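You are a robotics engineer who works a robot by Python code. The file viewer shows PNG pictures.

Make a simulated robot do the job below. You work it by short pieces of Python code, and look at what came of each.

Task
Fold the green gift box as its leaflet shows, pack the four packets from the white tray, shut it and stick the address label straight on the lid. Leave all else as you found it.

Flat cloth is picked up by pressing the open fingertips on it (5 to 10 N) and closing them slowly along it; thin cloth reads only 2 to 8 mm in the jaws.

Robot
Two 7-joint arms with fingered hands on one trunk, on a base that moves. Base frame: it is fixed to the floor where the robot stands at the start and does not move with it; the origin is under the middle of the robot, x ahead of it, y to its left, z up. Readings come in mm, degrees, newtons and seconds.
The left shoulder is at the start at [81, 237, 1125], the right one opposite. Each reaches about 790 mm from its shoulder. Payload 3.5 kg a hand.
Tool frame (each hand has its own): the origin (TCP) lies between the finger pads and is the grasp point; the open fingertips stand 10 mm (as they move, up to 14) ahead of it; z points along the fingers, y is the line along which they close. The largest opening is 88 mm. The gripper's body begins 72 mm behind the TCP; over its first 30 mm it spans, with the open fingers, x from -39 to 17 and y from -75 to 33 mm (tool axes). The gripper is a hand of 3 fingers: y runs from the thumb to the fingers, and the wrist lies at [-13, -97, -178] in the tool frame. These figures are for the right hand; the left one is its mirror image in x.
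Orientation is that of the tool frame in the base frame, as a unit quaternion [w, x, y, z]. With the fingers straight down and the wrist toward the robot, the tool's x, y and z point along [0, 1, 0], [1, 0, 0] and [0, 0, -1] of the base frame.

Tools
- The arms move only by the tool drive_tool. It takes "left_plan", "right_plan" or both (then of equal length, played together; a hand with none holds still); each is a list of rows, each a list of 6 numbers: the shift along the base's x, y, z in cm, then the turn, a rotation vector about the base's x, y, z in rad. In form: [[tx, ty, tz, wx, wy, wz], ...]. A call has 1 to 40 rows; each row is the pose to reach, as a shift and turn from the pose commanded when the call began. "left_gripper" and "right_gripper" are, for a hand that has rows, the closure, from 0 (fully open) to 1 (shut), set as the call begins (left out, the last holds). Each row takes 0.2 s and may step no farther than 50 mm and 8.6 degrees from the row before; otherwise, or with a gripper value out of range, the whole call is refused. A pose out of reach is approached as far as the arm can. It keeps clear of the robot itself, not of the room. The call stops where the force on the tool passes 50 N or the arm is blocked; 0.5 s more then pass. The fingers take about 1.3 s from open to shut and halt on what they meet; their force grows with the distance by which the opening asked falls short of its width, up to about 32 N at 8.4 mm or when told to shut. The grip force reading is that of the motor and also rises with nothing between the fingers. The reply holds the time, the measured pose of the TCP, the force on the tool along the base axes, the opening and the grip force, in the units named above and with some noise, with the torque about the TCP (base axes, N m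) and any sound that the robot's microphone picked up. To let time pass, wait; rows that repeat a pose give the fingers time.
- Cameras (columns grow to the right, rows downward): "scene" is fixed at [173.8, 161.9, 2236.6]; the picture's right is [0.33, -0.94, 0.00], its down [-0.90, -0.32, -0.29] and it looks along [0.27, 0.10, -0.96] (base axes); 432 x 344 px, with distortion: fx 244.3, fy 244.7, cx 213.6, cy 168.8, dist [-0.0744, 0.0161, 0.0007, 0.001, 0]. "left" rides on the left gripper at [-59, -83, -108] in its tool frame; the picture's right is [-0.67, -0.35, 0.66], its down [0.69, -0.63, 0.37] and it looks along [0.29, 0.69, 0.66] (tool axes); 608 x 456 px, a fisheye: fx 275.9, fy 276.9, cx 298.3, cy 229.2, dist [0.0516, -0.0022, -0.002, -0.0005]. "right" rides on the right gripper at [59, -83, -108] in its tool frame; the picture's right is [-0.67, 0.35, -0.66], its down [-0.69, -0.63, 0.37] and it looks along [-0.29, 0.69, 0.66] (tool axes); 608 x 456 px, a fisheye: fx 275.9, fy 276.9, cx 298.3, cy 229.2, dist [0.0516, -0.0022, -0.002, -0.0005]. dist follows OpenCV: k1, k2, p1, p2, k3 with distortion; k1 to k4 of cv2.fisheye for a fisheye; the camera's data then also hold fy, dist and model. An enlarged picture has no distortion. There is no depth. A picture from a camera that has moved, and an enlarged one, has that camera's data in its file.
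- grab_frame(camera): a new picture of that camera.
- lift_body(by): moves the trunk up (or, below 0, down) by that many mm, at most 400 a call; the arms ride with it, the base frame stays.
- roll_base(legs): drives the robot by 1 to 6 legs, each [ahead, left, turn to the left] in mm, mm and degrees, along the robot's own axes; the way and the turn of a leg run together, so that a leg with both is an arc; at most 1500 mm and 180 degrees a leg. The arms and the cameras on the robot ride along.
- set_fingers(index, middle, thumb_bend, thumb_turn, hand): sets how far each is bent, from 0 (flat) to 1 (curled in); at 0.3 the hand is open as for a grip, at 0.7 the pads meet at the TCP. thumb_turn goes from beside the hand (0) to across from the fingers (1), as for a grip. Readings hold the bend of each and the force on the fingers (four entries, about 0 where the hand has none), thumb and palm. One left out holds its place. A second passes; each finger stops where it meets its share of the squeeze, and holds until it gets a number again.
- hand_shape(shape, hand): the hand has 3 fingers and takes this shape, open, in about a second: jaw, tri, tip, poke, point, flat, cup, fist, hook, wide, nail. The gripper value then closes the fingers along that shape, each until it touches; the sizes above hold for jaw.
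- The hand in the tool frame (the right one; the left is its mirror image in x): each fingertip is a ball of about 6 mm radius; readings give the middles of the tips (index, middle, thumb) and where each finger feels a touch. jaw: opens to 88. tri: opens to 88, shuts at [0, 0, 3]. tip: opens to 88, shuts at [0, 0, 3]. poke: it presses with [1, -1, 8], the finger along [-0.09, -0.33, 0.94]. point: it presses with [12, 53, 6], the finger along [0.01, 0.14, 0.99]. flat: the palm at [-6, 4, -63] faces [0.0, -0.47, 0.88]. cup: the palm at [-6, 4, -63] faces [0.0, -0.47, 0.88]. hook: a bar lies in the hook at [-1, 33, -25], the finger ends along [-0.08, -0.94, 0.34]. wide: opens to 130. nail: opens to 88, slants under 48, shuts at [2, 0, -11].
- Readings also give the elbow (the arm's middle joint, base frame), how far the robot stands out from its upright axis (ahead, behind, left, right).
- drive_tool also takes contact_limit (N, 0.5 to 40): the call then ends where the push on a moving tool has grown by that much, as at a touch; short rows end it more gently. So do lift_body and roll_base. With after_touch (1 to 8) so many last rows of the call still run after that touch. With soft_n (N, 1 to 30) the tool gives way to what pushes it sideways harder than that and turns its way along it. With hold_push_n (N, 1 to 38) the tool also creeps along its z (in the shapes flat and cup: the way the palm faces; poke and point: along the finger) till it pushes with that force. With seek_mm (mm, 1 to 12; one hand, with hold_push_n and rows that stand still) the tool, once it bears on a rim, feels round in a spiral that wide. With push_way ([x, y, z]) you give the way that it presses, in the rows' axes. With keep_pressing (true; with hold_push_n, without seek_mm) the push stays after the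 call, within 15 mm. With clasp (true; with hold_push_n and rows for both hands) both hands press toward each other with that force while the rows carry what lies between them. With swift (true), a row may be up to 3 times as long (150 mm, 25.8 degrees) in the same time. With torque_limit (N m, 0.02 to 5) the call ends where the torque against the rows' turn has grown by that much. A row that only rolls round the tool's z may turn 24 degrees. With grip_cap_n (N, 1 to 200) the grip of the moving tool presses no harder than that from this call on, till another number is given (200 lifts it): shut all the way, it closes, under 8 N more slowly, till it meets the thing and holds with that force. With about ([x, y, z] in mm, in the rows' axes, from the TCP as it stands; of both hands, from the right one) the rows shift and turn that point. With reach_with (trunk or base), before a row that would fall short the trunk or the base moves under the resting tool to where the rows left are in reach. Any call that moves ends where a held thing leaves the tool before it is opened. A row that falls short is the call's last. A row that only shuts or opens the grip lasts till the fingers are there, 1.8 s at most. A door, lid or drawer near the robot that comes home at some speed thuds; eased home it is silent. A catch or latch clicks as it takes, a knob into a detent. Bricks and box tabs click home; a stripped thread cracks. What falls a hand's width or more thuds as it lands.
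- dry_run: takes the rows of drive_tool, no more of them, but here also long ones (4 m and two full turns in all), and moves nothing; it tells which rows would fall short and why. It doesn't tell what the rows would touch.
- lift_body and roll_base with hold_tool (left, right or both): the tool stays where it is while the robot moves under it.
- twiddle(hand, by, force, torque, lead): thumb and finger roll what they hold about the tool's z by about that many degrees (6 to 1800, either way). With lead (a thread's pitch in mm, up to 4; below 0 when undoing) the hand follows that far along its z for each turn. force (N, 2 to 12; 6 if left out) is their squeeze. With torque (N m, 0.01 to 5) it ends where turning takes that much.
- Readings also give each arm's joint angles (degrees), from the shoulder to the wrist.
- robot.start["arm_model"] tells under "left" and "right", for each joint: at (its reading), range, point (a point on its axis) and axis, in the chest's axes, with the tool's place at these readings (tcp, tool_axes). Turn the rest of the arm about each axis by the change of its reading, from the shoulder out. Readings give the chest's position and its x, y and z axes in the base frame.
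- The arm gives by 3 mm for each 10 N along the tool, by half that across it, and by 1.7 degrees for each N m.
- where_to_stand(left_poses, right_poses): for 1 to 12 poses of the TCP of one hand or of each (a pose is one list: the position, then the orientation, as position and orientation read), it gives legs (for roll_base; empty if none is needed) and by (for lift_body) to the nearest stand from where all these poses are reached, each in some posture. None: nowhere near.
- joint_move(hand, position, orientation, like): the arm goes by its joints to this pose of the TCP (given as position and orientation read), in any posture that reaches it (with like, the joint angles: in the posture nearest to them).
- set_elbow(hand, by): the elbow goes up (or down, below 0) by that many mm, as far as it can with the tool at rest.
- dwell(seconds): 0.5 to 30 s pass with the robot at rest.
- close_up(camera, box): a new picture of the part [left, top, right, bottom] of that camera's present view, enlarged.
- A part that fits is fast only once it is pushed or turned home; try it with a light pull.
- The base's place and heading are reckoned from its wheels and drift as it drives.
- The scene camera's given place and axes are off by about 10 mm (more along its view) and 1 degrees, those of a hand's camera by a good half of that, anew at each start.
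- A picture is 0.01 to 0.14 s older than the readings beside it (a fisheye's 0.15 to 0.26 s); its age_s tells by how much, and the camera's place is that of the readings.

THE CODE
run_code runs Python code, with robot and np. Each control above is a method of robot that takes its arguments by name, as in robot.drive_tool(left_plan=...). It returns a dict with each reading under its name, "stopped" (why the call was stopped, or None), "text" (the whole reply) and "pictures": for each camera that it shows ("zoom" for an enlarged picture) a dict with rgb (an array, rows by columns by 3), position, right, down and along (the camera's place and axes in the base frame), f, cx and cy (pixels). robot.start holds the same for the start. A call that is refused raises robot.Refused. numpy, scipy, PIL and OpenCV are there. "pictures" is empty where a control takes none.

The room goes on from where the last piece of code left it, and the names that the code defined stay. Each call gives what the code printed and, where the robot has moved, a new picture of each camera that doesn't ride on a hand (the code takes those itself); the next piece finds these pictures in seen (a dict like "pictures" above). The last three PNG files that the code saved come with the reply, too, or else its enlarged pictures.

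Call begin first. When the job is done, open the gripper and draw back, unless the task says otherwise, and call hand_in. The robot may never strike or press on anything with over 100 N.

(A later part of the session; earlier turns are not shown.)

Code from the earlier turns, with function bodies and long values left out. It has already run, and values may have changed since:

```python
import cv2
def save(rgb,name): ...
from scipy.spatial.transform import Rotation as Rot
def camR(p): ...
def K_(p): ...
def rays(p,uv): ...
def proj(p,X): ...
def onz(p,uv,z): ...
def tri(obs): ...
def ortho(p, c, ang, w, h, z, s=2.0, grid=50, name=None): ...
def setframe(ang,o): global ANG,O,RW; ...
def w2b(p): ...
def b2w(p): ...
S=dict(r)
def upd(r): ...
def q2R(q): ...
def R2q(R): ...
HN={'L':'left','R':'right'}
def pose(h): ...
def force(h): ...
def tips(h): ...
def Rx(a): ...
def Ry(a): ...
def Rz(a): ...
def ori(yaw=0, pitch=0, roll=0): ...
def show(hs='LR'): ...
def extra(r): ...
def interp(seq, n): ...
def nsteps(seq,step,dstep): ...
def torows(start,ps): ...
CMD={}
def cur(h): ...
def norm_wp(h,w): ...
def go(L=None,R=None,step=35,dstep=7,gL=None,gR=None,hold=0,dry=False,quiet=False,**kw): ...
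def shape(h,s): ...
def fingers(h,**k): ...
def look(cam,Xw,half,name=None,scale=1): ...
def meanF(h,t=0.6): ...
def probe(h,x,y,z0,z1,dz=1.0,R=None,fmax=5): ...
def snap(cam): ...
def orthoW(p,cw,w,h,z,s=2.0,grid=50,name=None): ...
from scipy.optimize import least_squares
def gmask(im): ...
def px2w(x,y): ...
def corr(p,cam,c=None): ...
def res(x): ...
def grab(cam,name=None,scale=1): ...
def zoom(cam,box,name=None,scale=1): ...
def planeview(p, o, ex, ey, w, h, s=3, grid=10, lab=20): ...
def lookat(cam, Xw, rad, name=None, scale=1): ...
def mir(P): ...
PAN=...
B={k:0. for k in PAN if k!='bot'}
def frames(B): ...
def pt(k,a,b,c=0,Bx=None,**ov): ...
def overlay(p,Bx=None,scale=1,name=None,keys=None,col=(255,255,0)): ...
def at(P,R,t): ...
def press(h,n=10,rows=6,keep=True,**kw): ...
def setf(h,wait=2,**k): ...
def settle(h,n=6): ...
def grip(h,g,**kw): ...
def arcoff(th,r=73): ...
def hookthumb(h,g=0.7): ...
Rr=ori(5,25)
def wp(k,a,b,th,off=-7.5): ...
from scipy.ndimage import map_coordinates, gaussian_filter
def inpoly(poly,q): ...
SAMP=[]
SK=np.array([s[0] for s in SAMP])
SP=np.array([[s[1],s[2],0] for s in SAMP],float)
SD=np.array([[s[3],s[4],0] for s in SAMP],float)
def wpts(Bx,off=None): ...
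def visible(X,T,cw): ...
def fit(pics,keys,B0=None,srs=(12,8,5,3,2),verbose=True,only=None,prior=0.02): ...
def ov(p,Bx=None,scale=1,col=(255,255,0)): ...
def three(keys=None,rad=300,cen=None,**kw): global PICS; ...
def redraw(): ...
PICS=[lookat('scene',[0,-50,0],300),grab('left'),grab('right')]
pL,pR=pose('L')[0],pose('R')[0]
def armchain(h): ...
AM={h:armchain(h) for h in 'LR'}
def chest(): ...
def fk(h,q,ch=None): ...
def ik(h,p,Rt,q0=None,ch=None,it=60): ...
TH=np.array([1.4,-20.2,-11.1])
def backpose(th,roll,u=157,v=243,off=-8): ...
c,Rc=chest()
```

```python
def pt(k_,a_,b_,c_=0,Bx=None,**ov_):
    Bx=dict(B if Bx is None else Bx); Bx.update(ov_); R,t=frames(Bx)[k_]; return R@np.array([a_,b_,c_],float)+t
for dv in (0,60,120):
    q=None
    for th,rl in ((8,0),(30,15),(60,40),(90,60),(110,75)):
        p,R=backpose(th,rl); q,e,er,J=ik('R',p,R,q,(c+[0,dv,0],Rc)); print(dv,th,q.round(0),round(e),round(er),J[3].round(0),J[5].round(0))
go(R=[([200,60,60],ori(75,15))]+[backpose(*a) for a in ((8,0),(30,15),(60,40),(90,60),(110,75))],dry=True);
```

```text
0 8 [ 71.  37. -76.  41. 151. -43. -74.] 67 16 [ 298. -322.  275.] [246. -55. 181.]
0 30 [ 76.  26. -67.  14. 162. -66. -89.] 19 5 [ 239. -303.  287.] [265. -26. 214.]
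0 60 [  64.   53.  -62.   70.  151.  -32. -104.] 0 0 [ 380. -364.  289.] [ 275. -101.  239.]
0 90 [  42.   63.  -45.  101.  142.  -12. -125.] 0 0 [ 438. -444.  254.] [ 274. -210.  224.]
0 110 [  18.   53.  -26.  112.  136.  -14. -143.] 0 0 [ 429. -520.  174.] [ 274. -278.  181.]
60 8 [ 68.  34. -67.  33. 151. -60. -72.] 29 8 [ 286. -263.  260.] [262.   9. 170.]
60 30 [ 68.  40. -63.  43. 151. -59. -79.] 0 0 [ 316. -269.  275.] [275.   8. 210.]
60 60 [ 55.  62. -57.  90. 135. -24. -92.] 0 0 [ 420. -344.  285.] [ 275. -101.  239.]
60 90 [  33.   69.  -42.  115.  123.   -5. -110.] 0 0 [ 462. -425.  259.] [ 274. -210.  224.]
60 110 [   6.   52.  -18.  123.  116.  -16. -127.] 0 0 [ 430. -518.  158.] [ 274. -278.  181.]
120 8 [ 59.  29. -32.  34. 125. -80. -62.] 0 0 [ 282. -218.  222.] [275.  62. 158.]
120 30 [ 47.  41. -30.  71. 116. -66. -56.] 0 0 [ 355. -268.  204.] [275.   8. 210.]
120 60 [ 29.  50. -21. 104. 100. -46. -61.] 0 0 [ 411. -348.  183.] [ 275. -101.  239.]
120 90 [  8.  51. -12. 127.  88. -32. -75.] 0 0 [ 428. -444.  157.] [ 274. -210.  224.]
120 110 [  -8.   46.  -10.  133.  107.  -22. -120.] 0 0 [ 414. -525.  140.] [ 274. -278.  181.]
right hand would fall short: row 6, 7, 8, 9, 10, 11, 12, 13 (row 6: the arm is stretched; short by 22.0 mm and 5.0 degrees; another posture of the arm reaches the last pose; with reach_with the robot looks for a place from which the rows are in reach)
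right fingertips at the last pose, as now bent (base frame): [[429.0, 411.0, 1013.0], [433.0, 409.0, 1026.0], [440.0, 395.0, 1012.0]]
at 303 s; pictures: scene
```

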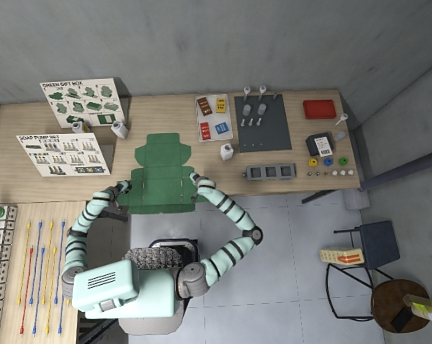

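```python
def chainpts(base,tip,L,coup,sign):
    # planar chain in y-z from base to tip; returns joints
    d=np.array(tip,float)-base; D=np.hypot(d[1],d[2]); best=None
    for a in np.radians(np.arange(-10,130,2.)):
        an=np.array([0,a,a*(1+coup)])[:len(L)]; e=np.array([np.sum(L*np.cos(an)),np.sum(L*np.sin(an))]); er=abs(np.linalg.norm(e)-D)+ (1 if a<0 else 0)
        if best is None or er<best[0]: best=(er,an,e)
    _,an,e=best; ph=np.arctan2(d[1],d[2]); off=np.arctan2(e[1],e[0]); sc=D/np.linalg.norm(e)
    P=[np.array(base,float)]; s=0
    for l,a in zip(L,an):
        g=ph+sign*(off-a); s+=l; P.append(np.array([base[0]+d[0]*s/sum(L),P[-1][1]+sc*l*np.sin(g),P[-1][2]+sc*l*np.cos(g)]))
    return P
def handsph(h,tp=None):
    tp=np.array(S[HN[h]+'_fingertips'] if tp is None else tp,float).copy(); m=np.array([1 if h=='R' else -1,1,1.]); tp*=m; out=[]
    def seg(a,b,r0,r1,tag):
        a=np.array(a,float);b=np.array(b,float); n=max(2,int(np.linalg.norm(b-a)/(0.8*min(r0,r1)))+1)
        for t in np.linspace(0,1,n): out.append((a+(b-a)*t,r0+(r1-r0)*t,tag))
    for base,t,tag in (([4,25,-68],tp[0],'ix'),([-13,28,-66],tp[1],'mid')):
        P=chainpts(np.array(base,float),t,np.array([40,22,14.]),0.7,1)
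        seg(P[0],P[1],7,7,tag);seg(P[1],P[2],7,6.5,tag);seg(P[2],P[3],6.5,6,tag+'T')
    t=tp[2]; cmc=np.array([6,-24,-83.]); d=t-cmc
    if t[2]<-6 and t[1]<-8: mcp=np.array([4,-37+max(0,t[1]+27)*0.35,-44]); ip=t+[0,-20,-6]
    elif t[1]>8: mcp=cmc+[d[0]*0.55,d[1]*0.25,d[2]*0.6]; ip=mcp+(t-mcp)*0.6+[0,-4,5]
    else: f=np.clip((t[1]+50)/46,-0.4,1); mcp=np.array([4,-37+18*f,-43+4*f]); ip=np.array([t[0],t[1]+3-9*f,t[2]-16])
    seg(cmc+(mcp-cmc)*0.25,mcp+(cmc-mcp)*0.25,14,12,'thb'); seg(mcp,ip,8,7,'th'); seg(ip,t,7,6,'thT')
    for x in (-13,4): seg([x,20,-72],[x-3,-10,-87],10,12,'palm'); seg([x-3,-10,-87],[x-8,-42,-106],12,14,'palm')
    ax=np.array([0,0.6,0.8]); e1=np.array([1,0,0.]); e2=np.array([0,0.8,-0.6]); w=np.array([-13,-97,-178.])
    for s in (70,52):
        for a in np.radians(np.arange(0,360,30)): out.append((w+ax*s+26*(np.cos(a)*e1+np.sin(a)*e2),12,'flange'))
    seg(w+ax*30,w,38,42,'wrist')
    c=np.array([59,-83,-108.])-np.array([-0.29,0.69,0.66])*11; out.append((c,18,'cam')); seg(c,w+ax*55+e1*35,8,8,'cam')
    return np.array([o[0] for o in out])*m,np.array([o[1] for o in out]),np.array([o[2] for o in out])
def polydist(poly,q):
    P=np.array(poly,float); d=np.full(len(q),1e9)
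    for a,b in zip(P,np.roll(P,-1,0)):
        t=np.clip(((q[:,:2]-a)@(b-a))/((b-a)@(b-a)),0,1); d=np.minimum(d,np.linalg.norm(q[:,:2]-a-t[:,None]*(b-a),axis=1))
    d[inpoly(poly,q[:,:2])]=0
    return np.hypot(d,q[:,2])
EDGE=-199
def obst(X):
    o={}
    def bx(lo,hi): return np.linalg.norm(np.maximum(0,np.maximum(np.array(lo)-X,X-np.array(hi))),axis=1)
    o['table']=bx([-2000,EDGE,-60],[2000,480,0])
    def cyl(c,r,hh): return np.hypot(np.maximum(0,np.hypot(X[:,0]-c[0],X[:,1]-c[1])-r),np.maximum(0,X[:,2]-hh))
    o['botR']=cyl([385,38],40,145); o['botL']=cyl([-252,212],40,145)
    n=np.array([-264,148.])/np.hypot(264,148); dl=np.maximum(0,(X[:,1]+52)*n[0]+X[:,2]*n[1])
    o['leaf']=np.sqrt(dl**2+np.maximum(0,X[:,0]+303)**2+np.maximum(0,X[:,2]-266)**2+np.maximum(0,X[:,1]-142)**2)
    o['leaf2']=bx([-700,275,0],[-228,470,270]); o['tray']=bx([205,132,0],[435,468,22]); o['jig']=bx([468,-135,0],[800,-30,50])
    return o
def clear(h,P,Bx=None,tp=None,lim=12,sph=None,arm=None,**ov_):
    Bx=dict(B if Bx is None else Bx); Bx.update(ov_); C,r,tag=handsph(h,tp) if sph is None else sph; X=C@P[1].T+P[0]; res={}
    if arm is not None:
        E=np.linspace(arm[5],arm[3],8); U=np.linspace(arm[3],arm[1],6); X=np.vstack([X,E,U]); r=np.r_[r,np.linspace(40,48,8),[50]*6]; tag=np.r_[tag,['fore']*8,['upper']*6]
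    T=frames(Bx); D={k:polydist(PAN[k][3],(X-T[k][1])@T[k][0])-1.5 for k in PAN}; D.update(obst(X))
    for k,d in D.items():
        d=d-r
        for t in np.unique(tag):
            m=d[tag==t].min()
            if m<lim: res[k+':'+t]=round(float(m))
    return dict(sorted(res.items(),key=lambda a:a[1]))
def hh(PL,PR,tL=None,tR=None):
    a,ra,ta=handsph('L',tL); b,rb,tb=handsph('R',tR); d=np.linalg.norm((a@PL[1].T+PL[0])[:,None]-(b@PR[1].T+PR[0])[None],axis=2)-ra[:,None]-rb[None]
    i,j=np.unravel_index(d.argmin(),d.shape); return round(float(d[i,j])),ta[i],tb[j]
def drawhand(p,h,im,scale):
    C,r,tag=handsph(h); P=pose(h); X=w2b(C@P[1].T+P[0]); uv=(proj(p,X)+0.5)*scale
    for (a,b),rr,x in zip(uv,r,X): cv2.circle(im,(int(a),int(b)),int(rr*p['f']*scale/np.linalg.norm(x-p['position'])),(255,0,0),1)
    return im
HOOK=np.array([[8.7,80.3,-20.4],[-9.8,88.6,-16.1],[1.4,-20.2,-11.1]])
def backpose(th,roll,u=150,v=208,off=-8,pitch=22): return at(pt('lR',u,v,off,b=th),Rx(roll)@ori(58,pitch),TH)
for dv in (40,80):
    q=None
    for th,rl in ((10,0),(30,12),(60,30),(90,50),(115,65)):
        P=backpose(th,rl); q,e,er,J=ik('R',*P,q,(c+[0,dv,0],Rc)); print(dv,th,q.round(0),round(e),round(er),clear('R',P,tp=HOOK,b=th,arm=J,lim=15))
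z=lookat('scene',pose('R')[0]+[0,-30,80],170); im=cv2.resize(z['rgb'],None,fx=2,fy=2); save(drawhand(z,'R',im,2),'a.png')
```

```text
40 10 [ 61.  24. -25.  25. 120. -65. -66.] 0 0 {'lR:th': -1, 'lR:thT': 0, 'table:th': 8, 'table:thT': 8}
40 30 [ 48.  33. -26.  58. 114. -53. -60.] 0 0 {'lR:th': -1, 'lR:thT': -1, 'lid:midT': 9, 'lid:mid': 14}
40 60 [ 34.  40. -22.  86. 105. -38. -64.] 0 0 {'lid:midT': -7, 'lR:thT': -3, 'lR:th': -2, 'lid:mid': 0, 'lid:ixT': 4, 'tuck:midT': 8, 'lR:mid': 10, 'tuck:mid': 13, 'lid:ix': 15}
40 90 [ 17.  36. -12. 105. 107. -32. -89.] 0 0 {'lid:mid': -7, 'lid:ixT': -6, 'lR:thT': -4, 'lid:midT': -3, 'lR:th': -2, 'lR:mid': -1, 'lid:ix': 4, 'tuck:mid': 10, 'tuck:midT': 10, 'lR:midT': 15}
40 115 [   3.   23.   -3.  111.  122.  -41. -120.] 0 0 {'lid:ix': -8, 'lid:ixT': -8, 'lR:mid': -7, 'lid:mid': -6, 'lR:thT': -5, 'lR:th': -2, 'lR:ix': 8, 'lid:midT': 10, 'lR:palm': 11, 'tuck:mid': 12, 'lR:thb': 14}
80 10 [ 48.  33. -31.  53. 116. -57. -52.] 0 0 {'lR:th': -1, 'lR:thT': 0, 'table:th': 8, 'table:thT': 8}
80 30 [ 41.  39. -29.  73. 110. -47. -53.] 0 0 {'lR:th': -1, 'lR:thT': -1, 'lid:midT': 9, 'lid:mid': 14}
80 60 [ 28.  45. -23.  97. 100. -33. -58.] 0 0 {'lid:midT': -7, 'lR:thT': -3, 'lR:th': -2, 'lid:mid': 0, 'lid:ixT': 4, 'tuck:midT': 8, 'lR:mid': 10, 'tuck:mid': 13, 'lid:ix': 15}
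80 90 [ 11.  41. -14. 113. 105. -26. -88.] 0 0 {'lid:mid': -7, 'lid:ixT': -6, 'lR:thT': -4, 'lid:midT': -3, 'lR:th': -2, 'lR:mid': -1, 'lid:ix': 4, 'tuck:mid': 10, 'tuck:midT': 10, 'lR:midT': 15}
80 115 [  -4.   25.   -4.  118.  123.  -39. -122.] 0 0 {'lid:ix': -8, 'lid:ixT': -8, 'lR:mid': -7, 'lid:mid': -6, 'lR:thT': -5, 'lR:th': -2, 'lR:ix': 8, 'lid:midT': 10, 'lR:palm': 11, 'tuck:mid': 12, 'lR:thb': 14}
at 303 s; pictures: a.png
```

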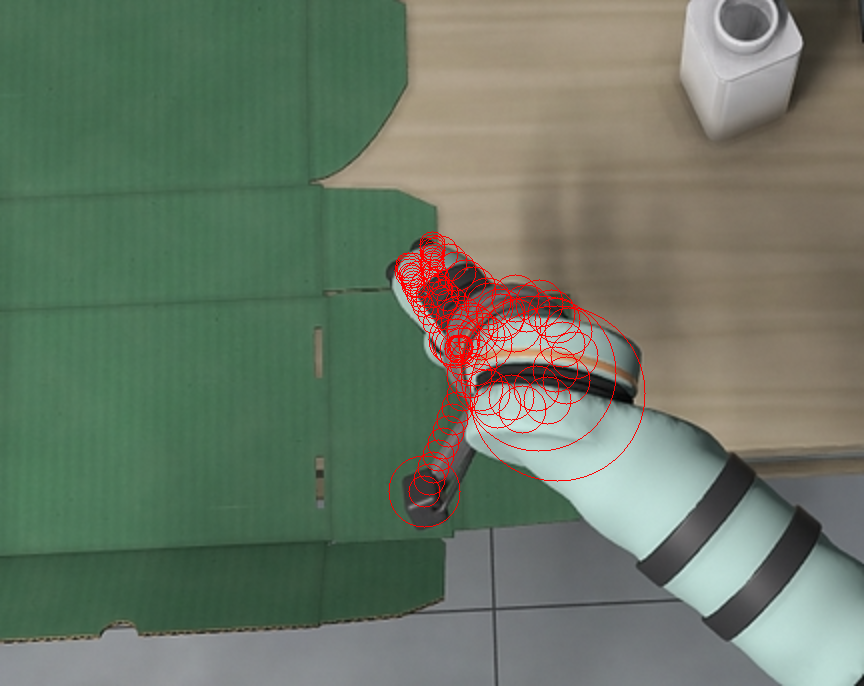

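```python
r=upd(robot.roll_base(legs=[[60,0,0]],hold_tool='both')); extra(r); CMD.clear()
three(['x','y','yaw','f'])
TH=hookthumb('R')
def backpose(th,u=151,v=208,off=-8):
    yaw=np.interp(th,[10,45],[58,85]); roll=np.interp(th,[10,30,60,90,125],[0,14,38,60,80])
    return at(pt('lR',u,v,off,b=th),Rx(roll)@ori(yaw,22),TH)
q=None
for th in (10,20,30,45,60,90,122):
    P=backpose(th); q,e,er,J=ik('R',*P,q); print(th,q.round(0),round(e),round(er),clear('R',P,b=th,arm=J,lim=12))
sb=pt('lR',180,190,0); 
go(R=[at([sb[0],sb[1],70],ori(58,22),TH),at([sb[0],sb[1],12],ori(58,22),TH)],L=[(pt('bot',0,-66,70),ori(-85,0)),(pt('bot',0,-66,16),ori(-85,0))],step=20)
print(tips('R')[2],tips('L'))
```

```text
{'x': 0.5, 'y': -164.0, 'yaw': -0.2, 'f': 37.9} n 1326 med 0.53
R tips [[1.0, 48.4, 1.6], [-8.2, -2.6, -39.3], [-0.2, -50.1, 1.0]] [0.3, 0.93, 0.33, 0.98] 83.4
R tips [[1.1, 19.1, -10.4], [-8.0, -2.9, -39.0], [0.5, -20.4, -11.1]] [0.69, 0.93, 0.5, 1.0] 26.3
[[9.5, 80.3, -20.6], [-9.2, 88.9, -16.0], [0.5, -20.4, -11.1]] [0.0, 0.0, 0.46, 1.0]
10 [ 53.  30. -31.  43. 120. -59. -58.] 0 0 {'lR:th': 0, 'lR:thT': 0, 'table:th': 8, 'table:thT': 8}
20 [ 52.  32. -28.  48. 123. -64. -64.] 0 0 {'lR:th': 0, 'lR:thT': 0}
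30 [ 50.  34. -27.  54. 125. -69. -69.] 0 0 {'lR:th': 0, 'lR:thT': 0}
45 [ 47.  37. -25.  65. 126. -73. -77.] 0 0 {'lR:th': -1, 'lR:thT': 0}
60 [ 38.  41. -21.  83. 120. -64. -82.] 0 0 {'lR:th': -2, 'lR:thT': 1}
90 [ 19.  40. -11. 106. 112. -53. -99.] 0 0 {'lR:th': -2, 'lR:thT': 0}
122 [  -0.   31.   -4.  117.  116.  -52. -129.] 0 0 {'lR:th': -3, 'lR:thT': 0, 'lid:midT': 5, 'lid:mid': 8, 'lR:thb': 9}
  > left joints allow a turn about the tool's z of: [250.0, -70.0]
  > right joints allow a turn about the tool's z of: [30.0, -20.0]
L p [  -1.5 -229.8   17.6] y [ 1.    0.09 -0.  ] z [-0.  0. -1.] F [0.8 0.3 0.7] w 6.4 gf 0.0 ff [0.0, 0.0, 0.0, 0.0, 0.0, 0.0] el [-319. -387.   95.] q [ 31  14 -39 108  77 -99   5]
R p [159.9  38.8   9.2] y [-0.79  0.49  0.37] z [-0.32  0.19 -0.93] F [-0.1  0.1 -0.5] w 86.6 gf 0.0 ff [0.0, 0.0, 0.0, 0.1, 0.1, 0.0] el [ 319. -320.  185.] q [ 47  32 -25  51 116 -63 -54]
[179.27  26.23  11.91] [[   7.21 -233.9    15.08]
 [   7.22 -220.24   14.09]
 [ -11.64 -230.73   14.62]]
at 316 s; pictures: scene, a.png, b.png, c.png
```

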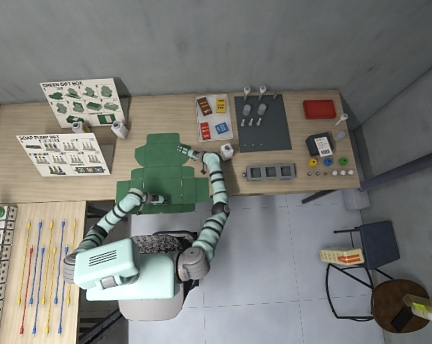

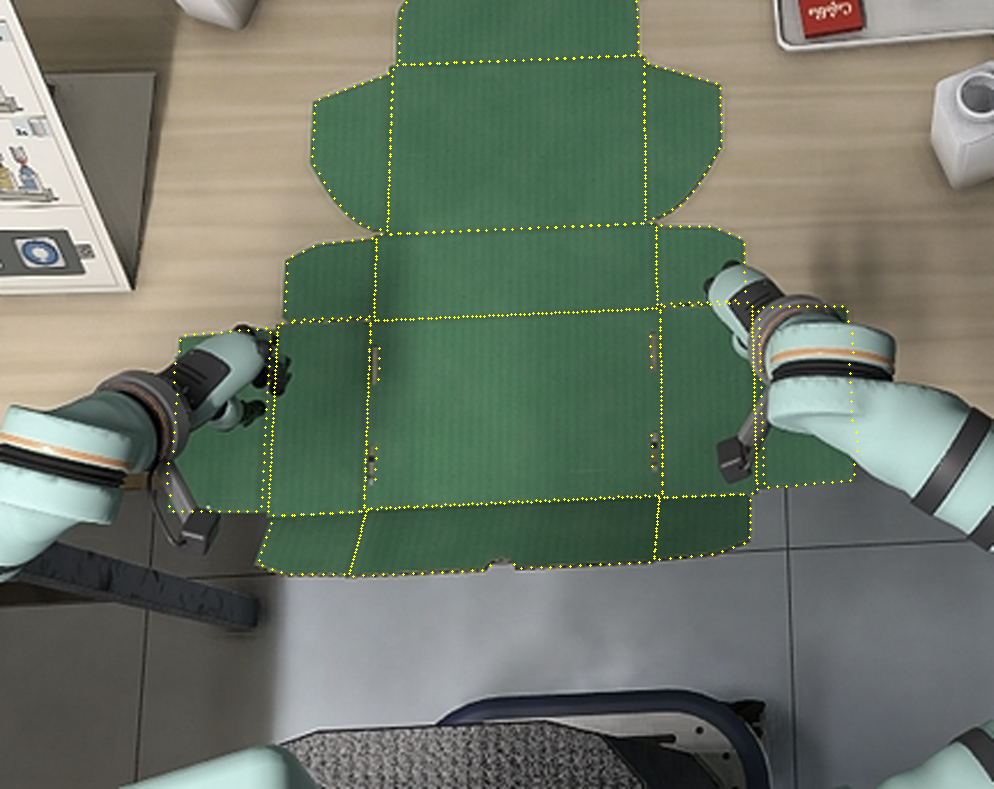

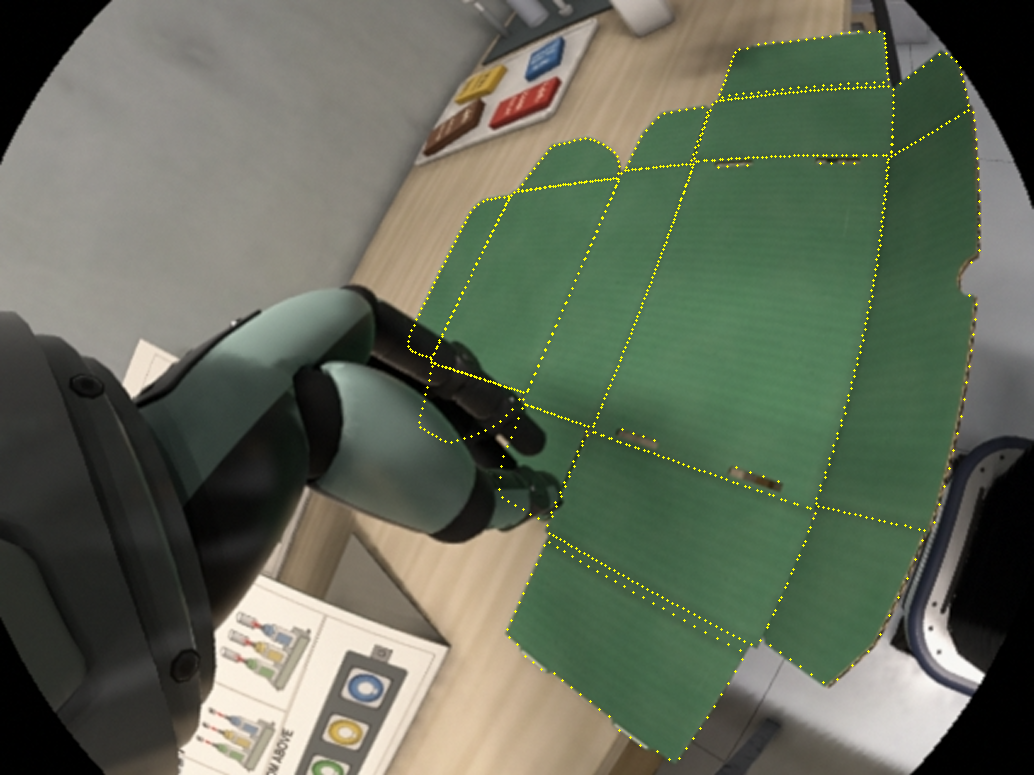

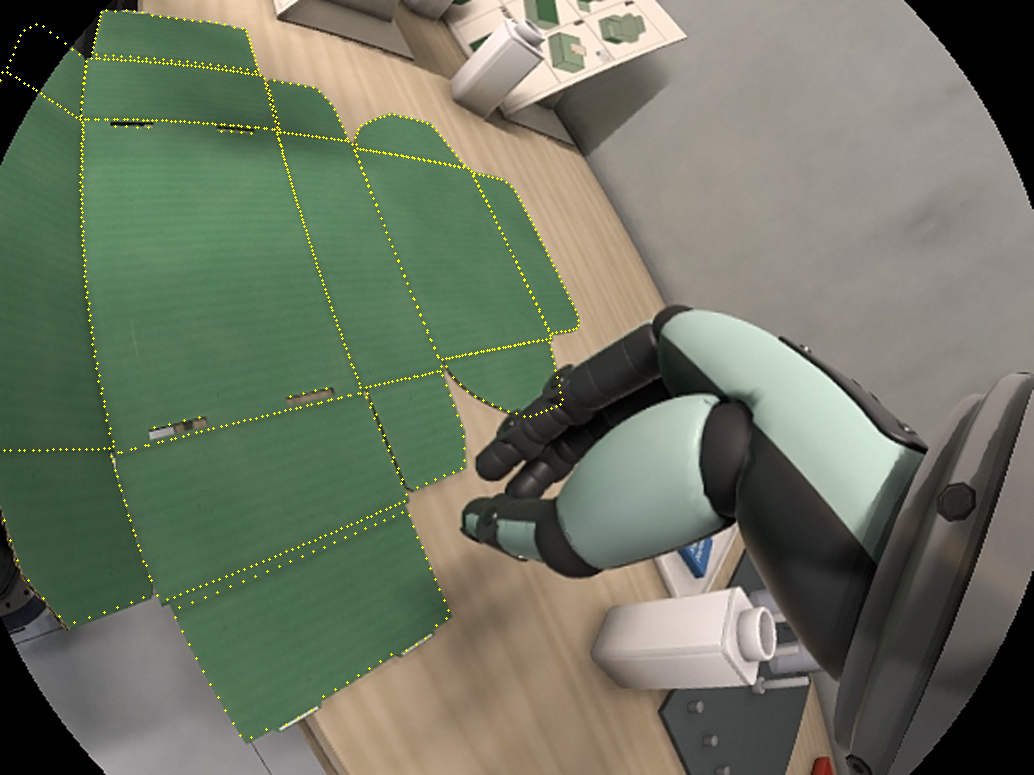

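```python
TL=np.array(S['left_fingertips'][2]); Rl=ori(-85,12)
for zz in (12,9,7,5,3.5):
    go(L=at([-3,-232,zz],Rl,TL),step=1.5,hold=3,quiet=True); print(zz,tips('L')[2],force('L'),S['left_finger forces'])
    if force('L')[2]>9: break
def tilt(a,B0):
    Bx=dict(B0); d=B0['y']-EDGE; Bx['rx']=a; Bx['y']=EDGE+d*np.cos(np.radians(a)); Bx['z']=d*np.sin(np.radians(a)); return Bx
Bf=dict(B); B.update(tilt(6,Bf))
three(); 
```

```text
12 [  -3.73 -230.35   11.55] [-0.48  0.42 -0.1 ] [0.1, 0.0, 0.0, 0.0, 0.0, 0.0]
9 [  -4.11 -230.1     9.28] [-1.18  0.82  3.2 ] [0.0, 0.0, 0.0, 0.1, 2.8, 0.0]
7 [  -4.17 -233.34    7.7 ] [-0.1  0.8  1.7] [0.0, 0.1, 0.1, 0.0, 2.6, 0.0]
5 [  -1.11 -231.52    5.82] [-0.78 -0.32  3.9 ] [0.0, 0.0, 0.0, 0.1, 3.3, 0.0]
3.5 [  -3.15 -231.55    5.14] [ 0.5 -1.4  3.3] [0.0, 0.1, 0.0, 0.0, 3.5, 0.0]
at 323 s; pictures: scene, a.png, b.png, c.png
```

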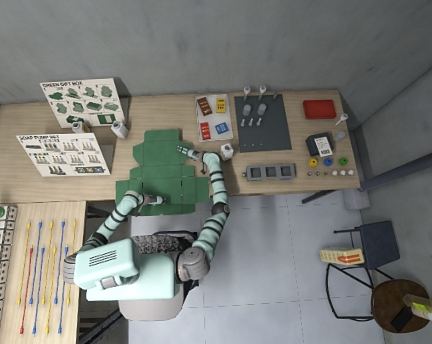

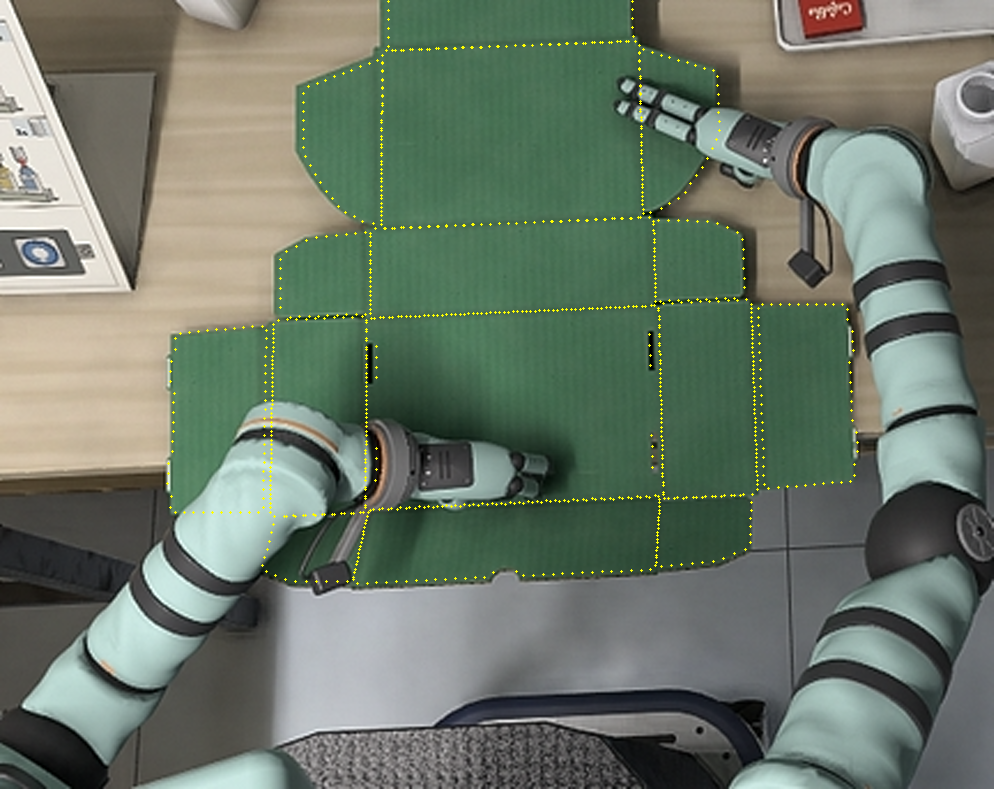

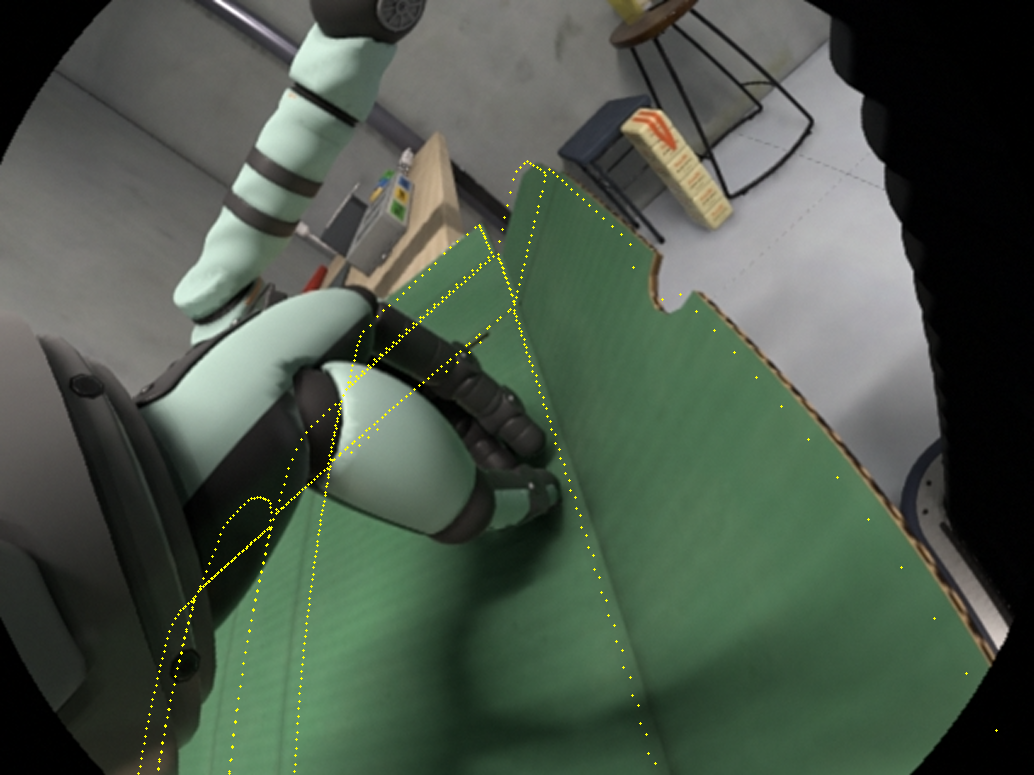

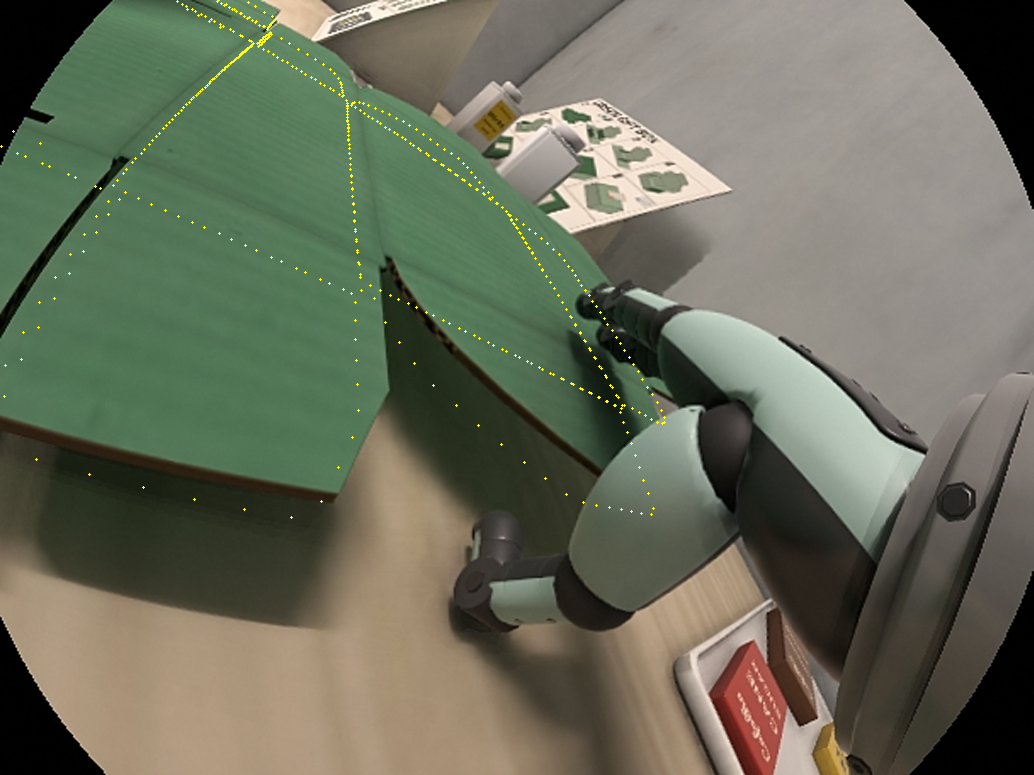

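```python
B.update(tilt(9,Bf)); B['b']=-1; B.update(fit(PICS,['y','z','rx','b','f','x','yaw']))
tp=pt('lR',151,208,-10); print(tp)
Rr=ori(58,22)
go(R=[at([sb[0],sb[1],tp[2]-3],Rr,TH),at([tp[0],tp[1],tp[2]-3],Rr,TH),at(tp+[0,0,2],Rr,TH)],step=8,hold=1)
lookat('right',tips('R')[2],80,'a.png')
go(L=at([-3,-232,12],Rl,TL),step=2,quiet=True)
go(L=at([-3,-232,45],Rl,TL),quiet=True)
go(L=at([10,-152,40],ori(-55,5),TL),quiet=True)
go(L=at([10,-152,11],ori(-55,5),TL),step=4,quiet=True)
press('L',20,8)
B.update(Bf); B['b']=12; 
PICS=[lookat('scene',[0,-80,40],300),grab('left'),grab('right')]; B.update(fit(PICS,['x','y','yaw','b','f','lid','lR'])); save(ov(PICS[0],scale=2),'b.png'); save(ov(PICS[2],scale=1.6),'c.png')
```

```text
{'y': -165.8, 'z': 7.1, 'rx': 10.2, 'b': -2.3, 'f': 38.2, 'x': 0.0, 'yaw': -0.2} n 707 med 0.45
[151.8   40.59  30.34]
  > right joints allow a turn about the tool's z of: [30.0, -20.0]
R p [133.6  54.5  28.1] y [-0.79  0.49  0.38] z [-0.32  0.2  -0.93] F [ 0.2  0.7 -0.9] w 86.4 gf 0.1 ff [0.1, 0.0, 0.1, 0.1, 0.5, 0.1] el [ 307. -307.  194.] q [ 51  31 -26  50 113 -62 -51]
  > left joints allow a turn about the tool's z of: [250.0, -50.0]
L p [  16.1 -145.3   14.7] y [0.81 0.57 0.08] z [ 0.07  0.05 -1.  ] F [-5.3 -0.4 19.2] w 5.4 gf 0.0 ff [0.1, 0.1, 0.1, 0.0, 20.3, 0.0] el [-305. -364.  105.] q [ 35  12 -40 100  53 -82  25]
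{'x': -0.6, 'y': -164.2, 'yaw': 0.3, 'b': 11.5, 'f': 37.7, 'lid': 2.6, 'lR': 9.9} n 877 med 0.56
at 332 s; pictures: scene, a.png, b.png, c.png
```

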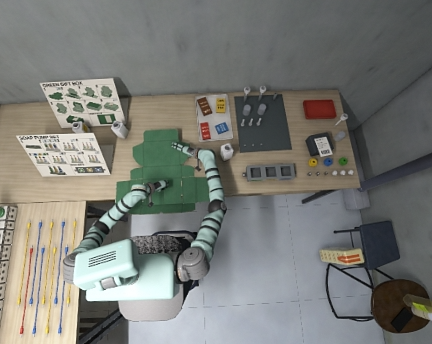

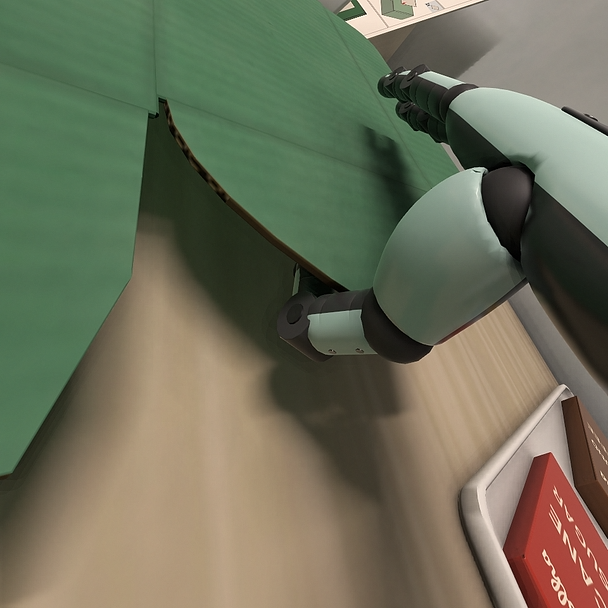

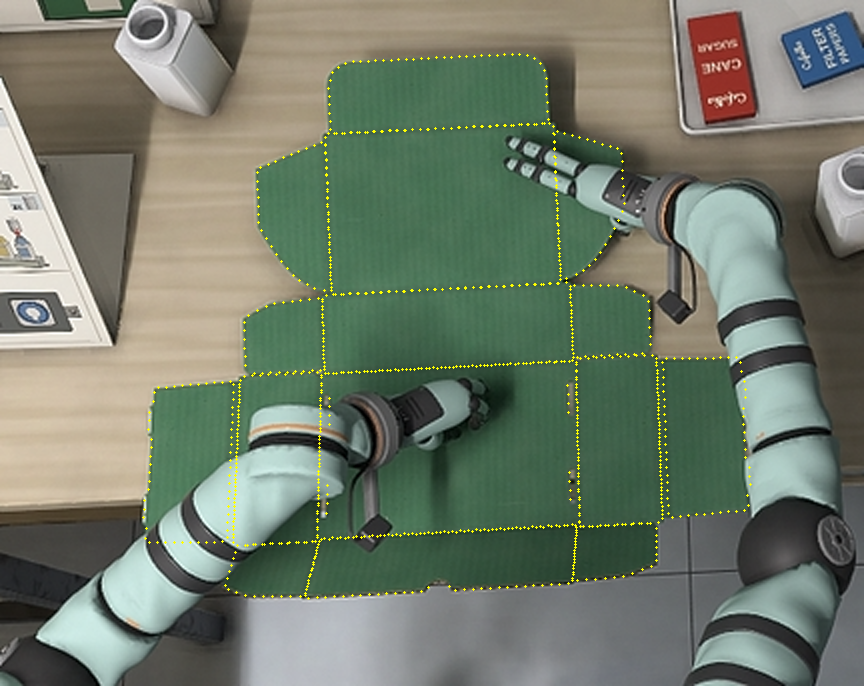

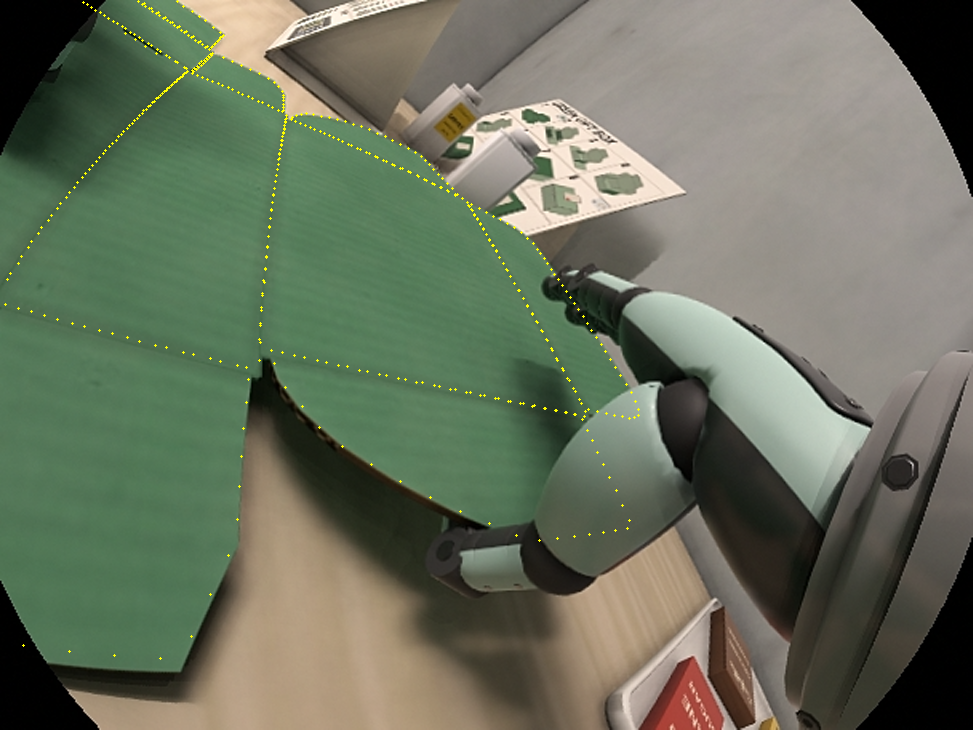

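```python
Bn=dict(B); Bn.update(lid=0,lR=0)
def backpose(th,u=149,v=210,off=-8):
    yaw=np.interp(th,[17,50],[58,85]); roll=np.interp(th,[17,35,60,90,125],[0,16,38,60,80])
    return at(pt('lR',u,v,off,Bx=Bn,b=th),Rx(roll)@ori(yaw,22),TH)
prev=17
for a1 in (30,45,65):
    go(R=[backpose(a) for a in np.linspace(prev,a1,4)[1:]],step=8,dstep=4,hold=3,quiet=True); prev=a1
    print(a1,tips('R')[2],force('R'),force('L'),S['right_finger forces'])
B.update(b=55,lid=7,lR=16)
three(['x','y','yaw','b','lid','lR'],rad=320,cen=[0,-80,80])
```

```text
30 [149.57  31.91  57.54] [ 1.27 -0.85 -4.1 ] [-6.48 -0.22 17.4 ] [0.1, 0.0, 0.0, 0.0, 2.9, 0.0]
45 [150.73  11.9   90.12] [-0.64  0.81 -1.9 ] [-6.12 -0.37 17.6 ] [0.1, 0.0, 0.0, 0.0, 2.4, 0.0]
65 [148.88 -22.49 118.6 ] [ 0.05  1.17 -1.7 ] [-5.89 -0.36 18.6 ] [0.0, 0.1, 0.1, 0.0, 2.1, 0.1]
{'x': 0.1, 'y': -164.1, 'yaw': 0.2, 'b': 52.4, 'lid': 4.9, 'lR': 28.3} n 927 med 0.6
at 338 s; pictures: scene, a.png, b.png, c.png
```

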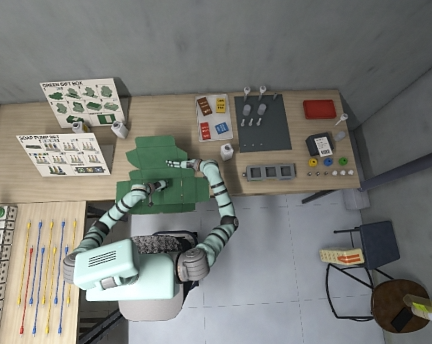

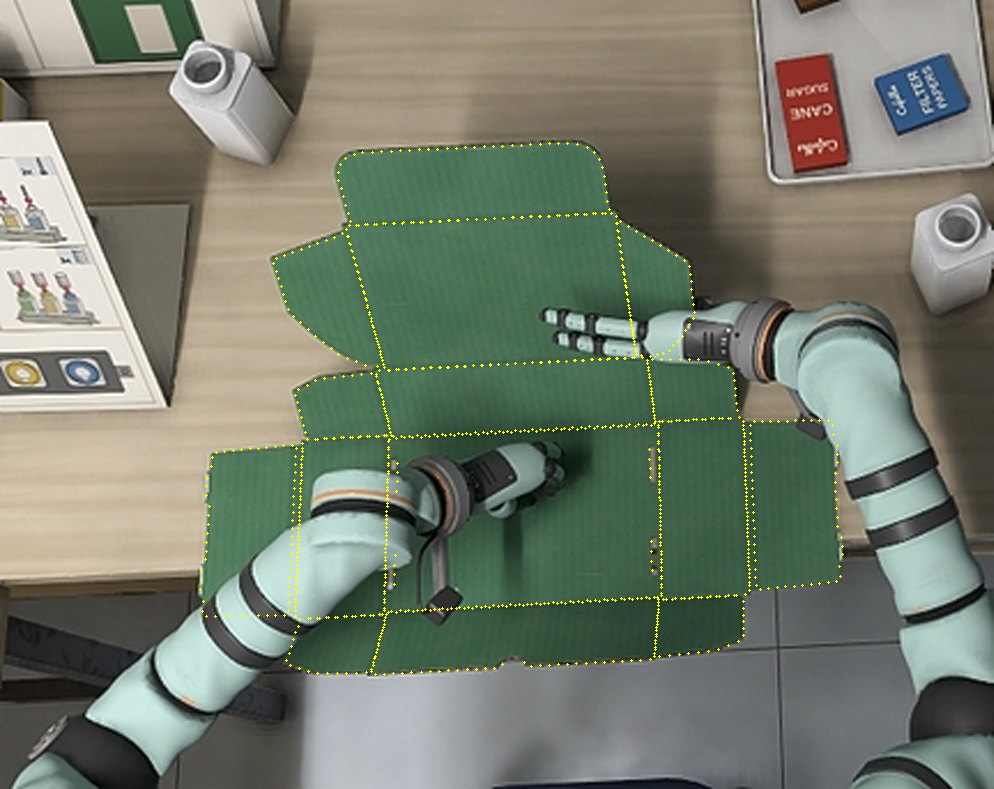

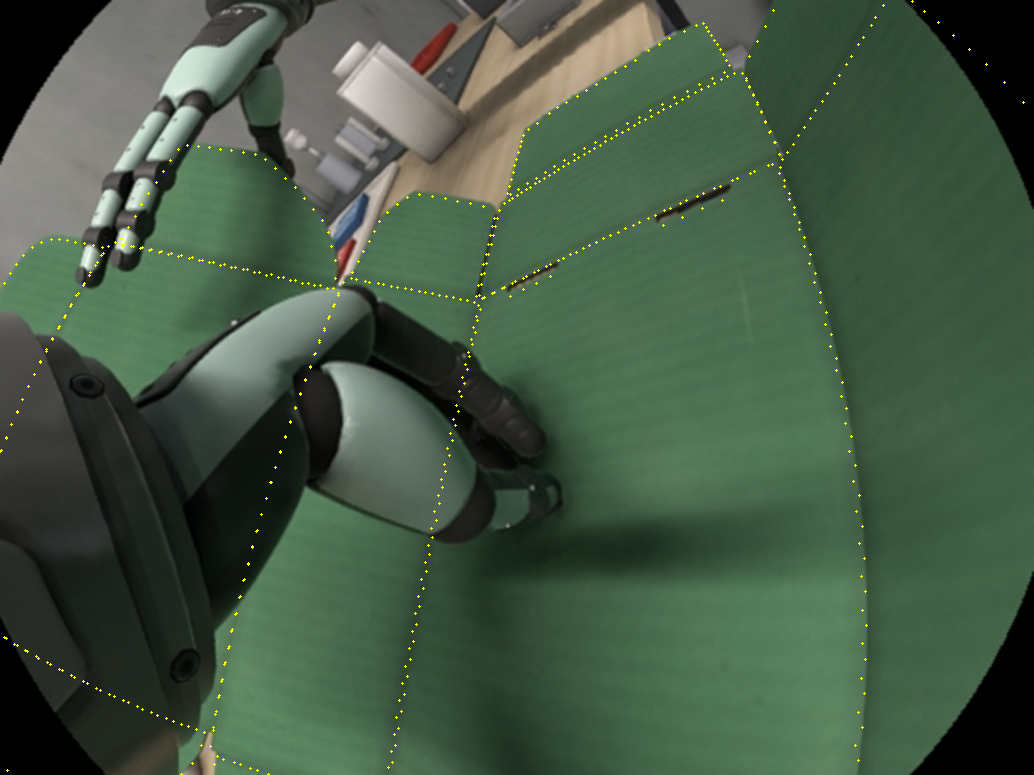

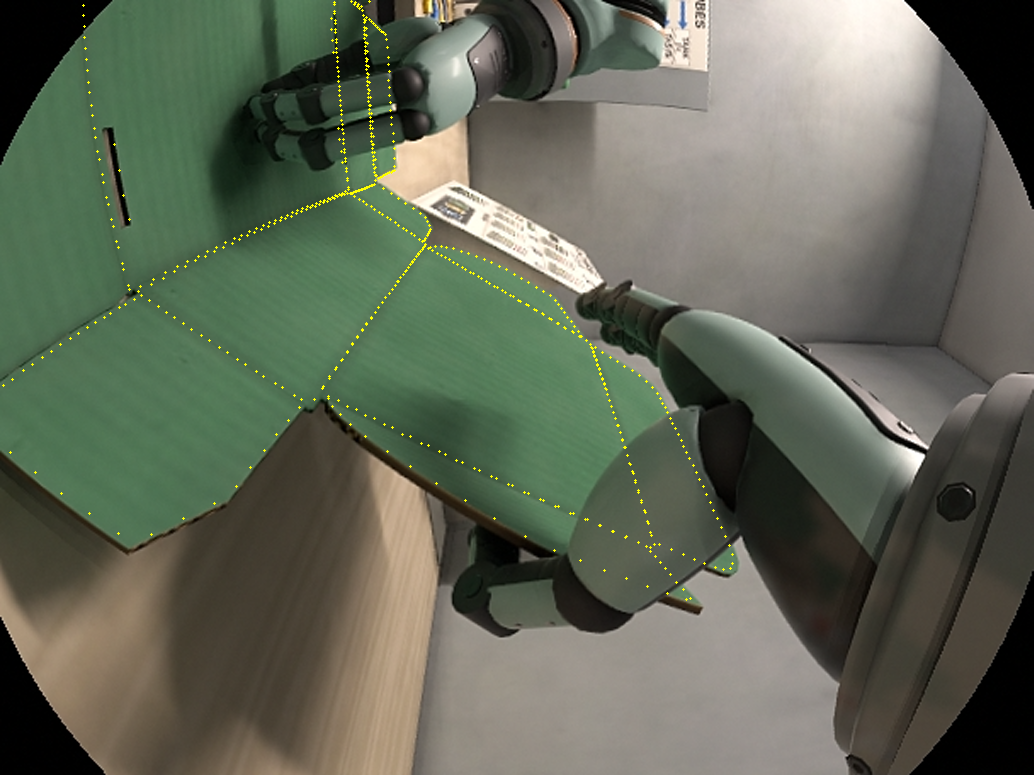

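```python
go(R=[backpose(a) for a in (55,45,36)],step=8,dstep=4,hold=2,quiet=True); print(force('R'),S['right_finger forces'])
Rl=Rx(12)@ori(-75,5); PL=at([10,-171,10.5],Rl,TL)
print(clear('L',PL,b=116,lid=6,lR=30,lim=20))
go(L=(pose('L')[0]+[0,0,12],None),quiet=True)
go(L=at([10,-171,22],Rl,TL),quiet=True); go(L=at([10,-171,11],Rl,TL),step=4,quiet=True); press('L',20,8,push_way=[0,0,-1])
prev=36
for a1,u in ((60,145),(85,141),(105,141)):
    go(R=[backpose(a,u,218) for a in np.linspace(prev,a1,4)[1:]],step=8,dstep=4,hold=3,quiet=True); prev=a1
    print(a1,tips('R')[2],force('R'),force('L'),S['right_finger forces'])
B.update(b=93,lid=6,lR=28)
three(['x','y','yaw','b','lid','lR'],rad=320,cen=[0,-120,100])
```

```text
[ 0.24 -0.21  0.  ] [0.1, 0.1, 0.0, 0.0, 1.2, 0.0]
{'lid:wrist': -16, 'tuck:wrist': -16, 'lL:wrist': -13, 'lid:flange': -7, 'bot:thT': 3, 'bot:ixT': 4, 'bot:midT': 4, 'table:thT': 6, 'table:ixT': 7, 'table:midT': 7, 'lid:palm': 13, 'bot:ix': 15, 'bot:mid': 15, 'bot:th': 17, 'table:ix': 18, 'table:mid': 18, 'table:th': 20}
  > left joints allow a turn about the tool's z of: [250.0, -60.0]
L p [  18.9 -169.3   13.4] y [0.96 0.23 0.13] z [ 0.08  0.23 -0.97] F [-3.5 -2.7 20. ] w 5.8 gf 0.1 ff [0.0, 0.0, 0.1, 0.0, 20.3, 0.0] el [-330. -366.  108.] q [ 35  18 -45 104  57 -74   3]
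60 [144.61 -10.68 116.15] [ 1.46  0.91 -0.7 ] [-1.49  0.84 20.2 ] [0.0, 0.1, 0.0, 0.1, 2.4, 0.0]
85 [139.86 -65.25 140.61] [ 2.3  1.1 -1.2] [-1.62  2.09 20.7 ] [0.0, 0.0, 0.1, 0.0, 2.5, 0.1]
105 [ 140.33 -113.82  138.07] [ 0.64  1.79 -0.4 ] [-1.84  1.31 21.1 ] [0.0, 0.0, 0.0, 0.0, 1.7, 0.0]
{'x': -0.4, 'y': -165.6, 'yaw': 0.4, 'b': 87.1, 'lid': 17.3, 'lR': 21.0} n 1145 med 0.53
at 354 s; pictures: scene, a.png, b.png, c.png
```

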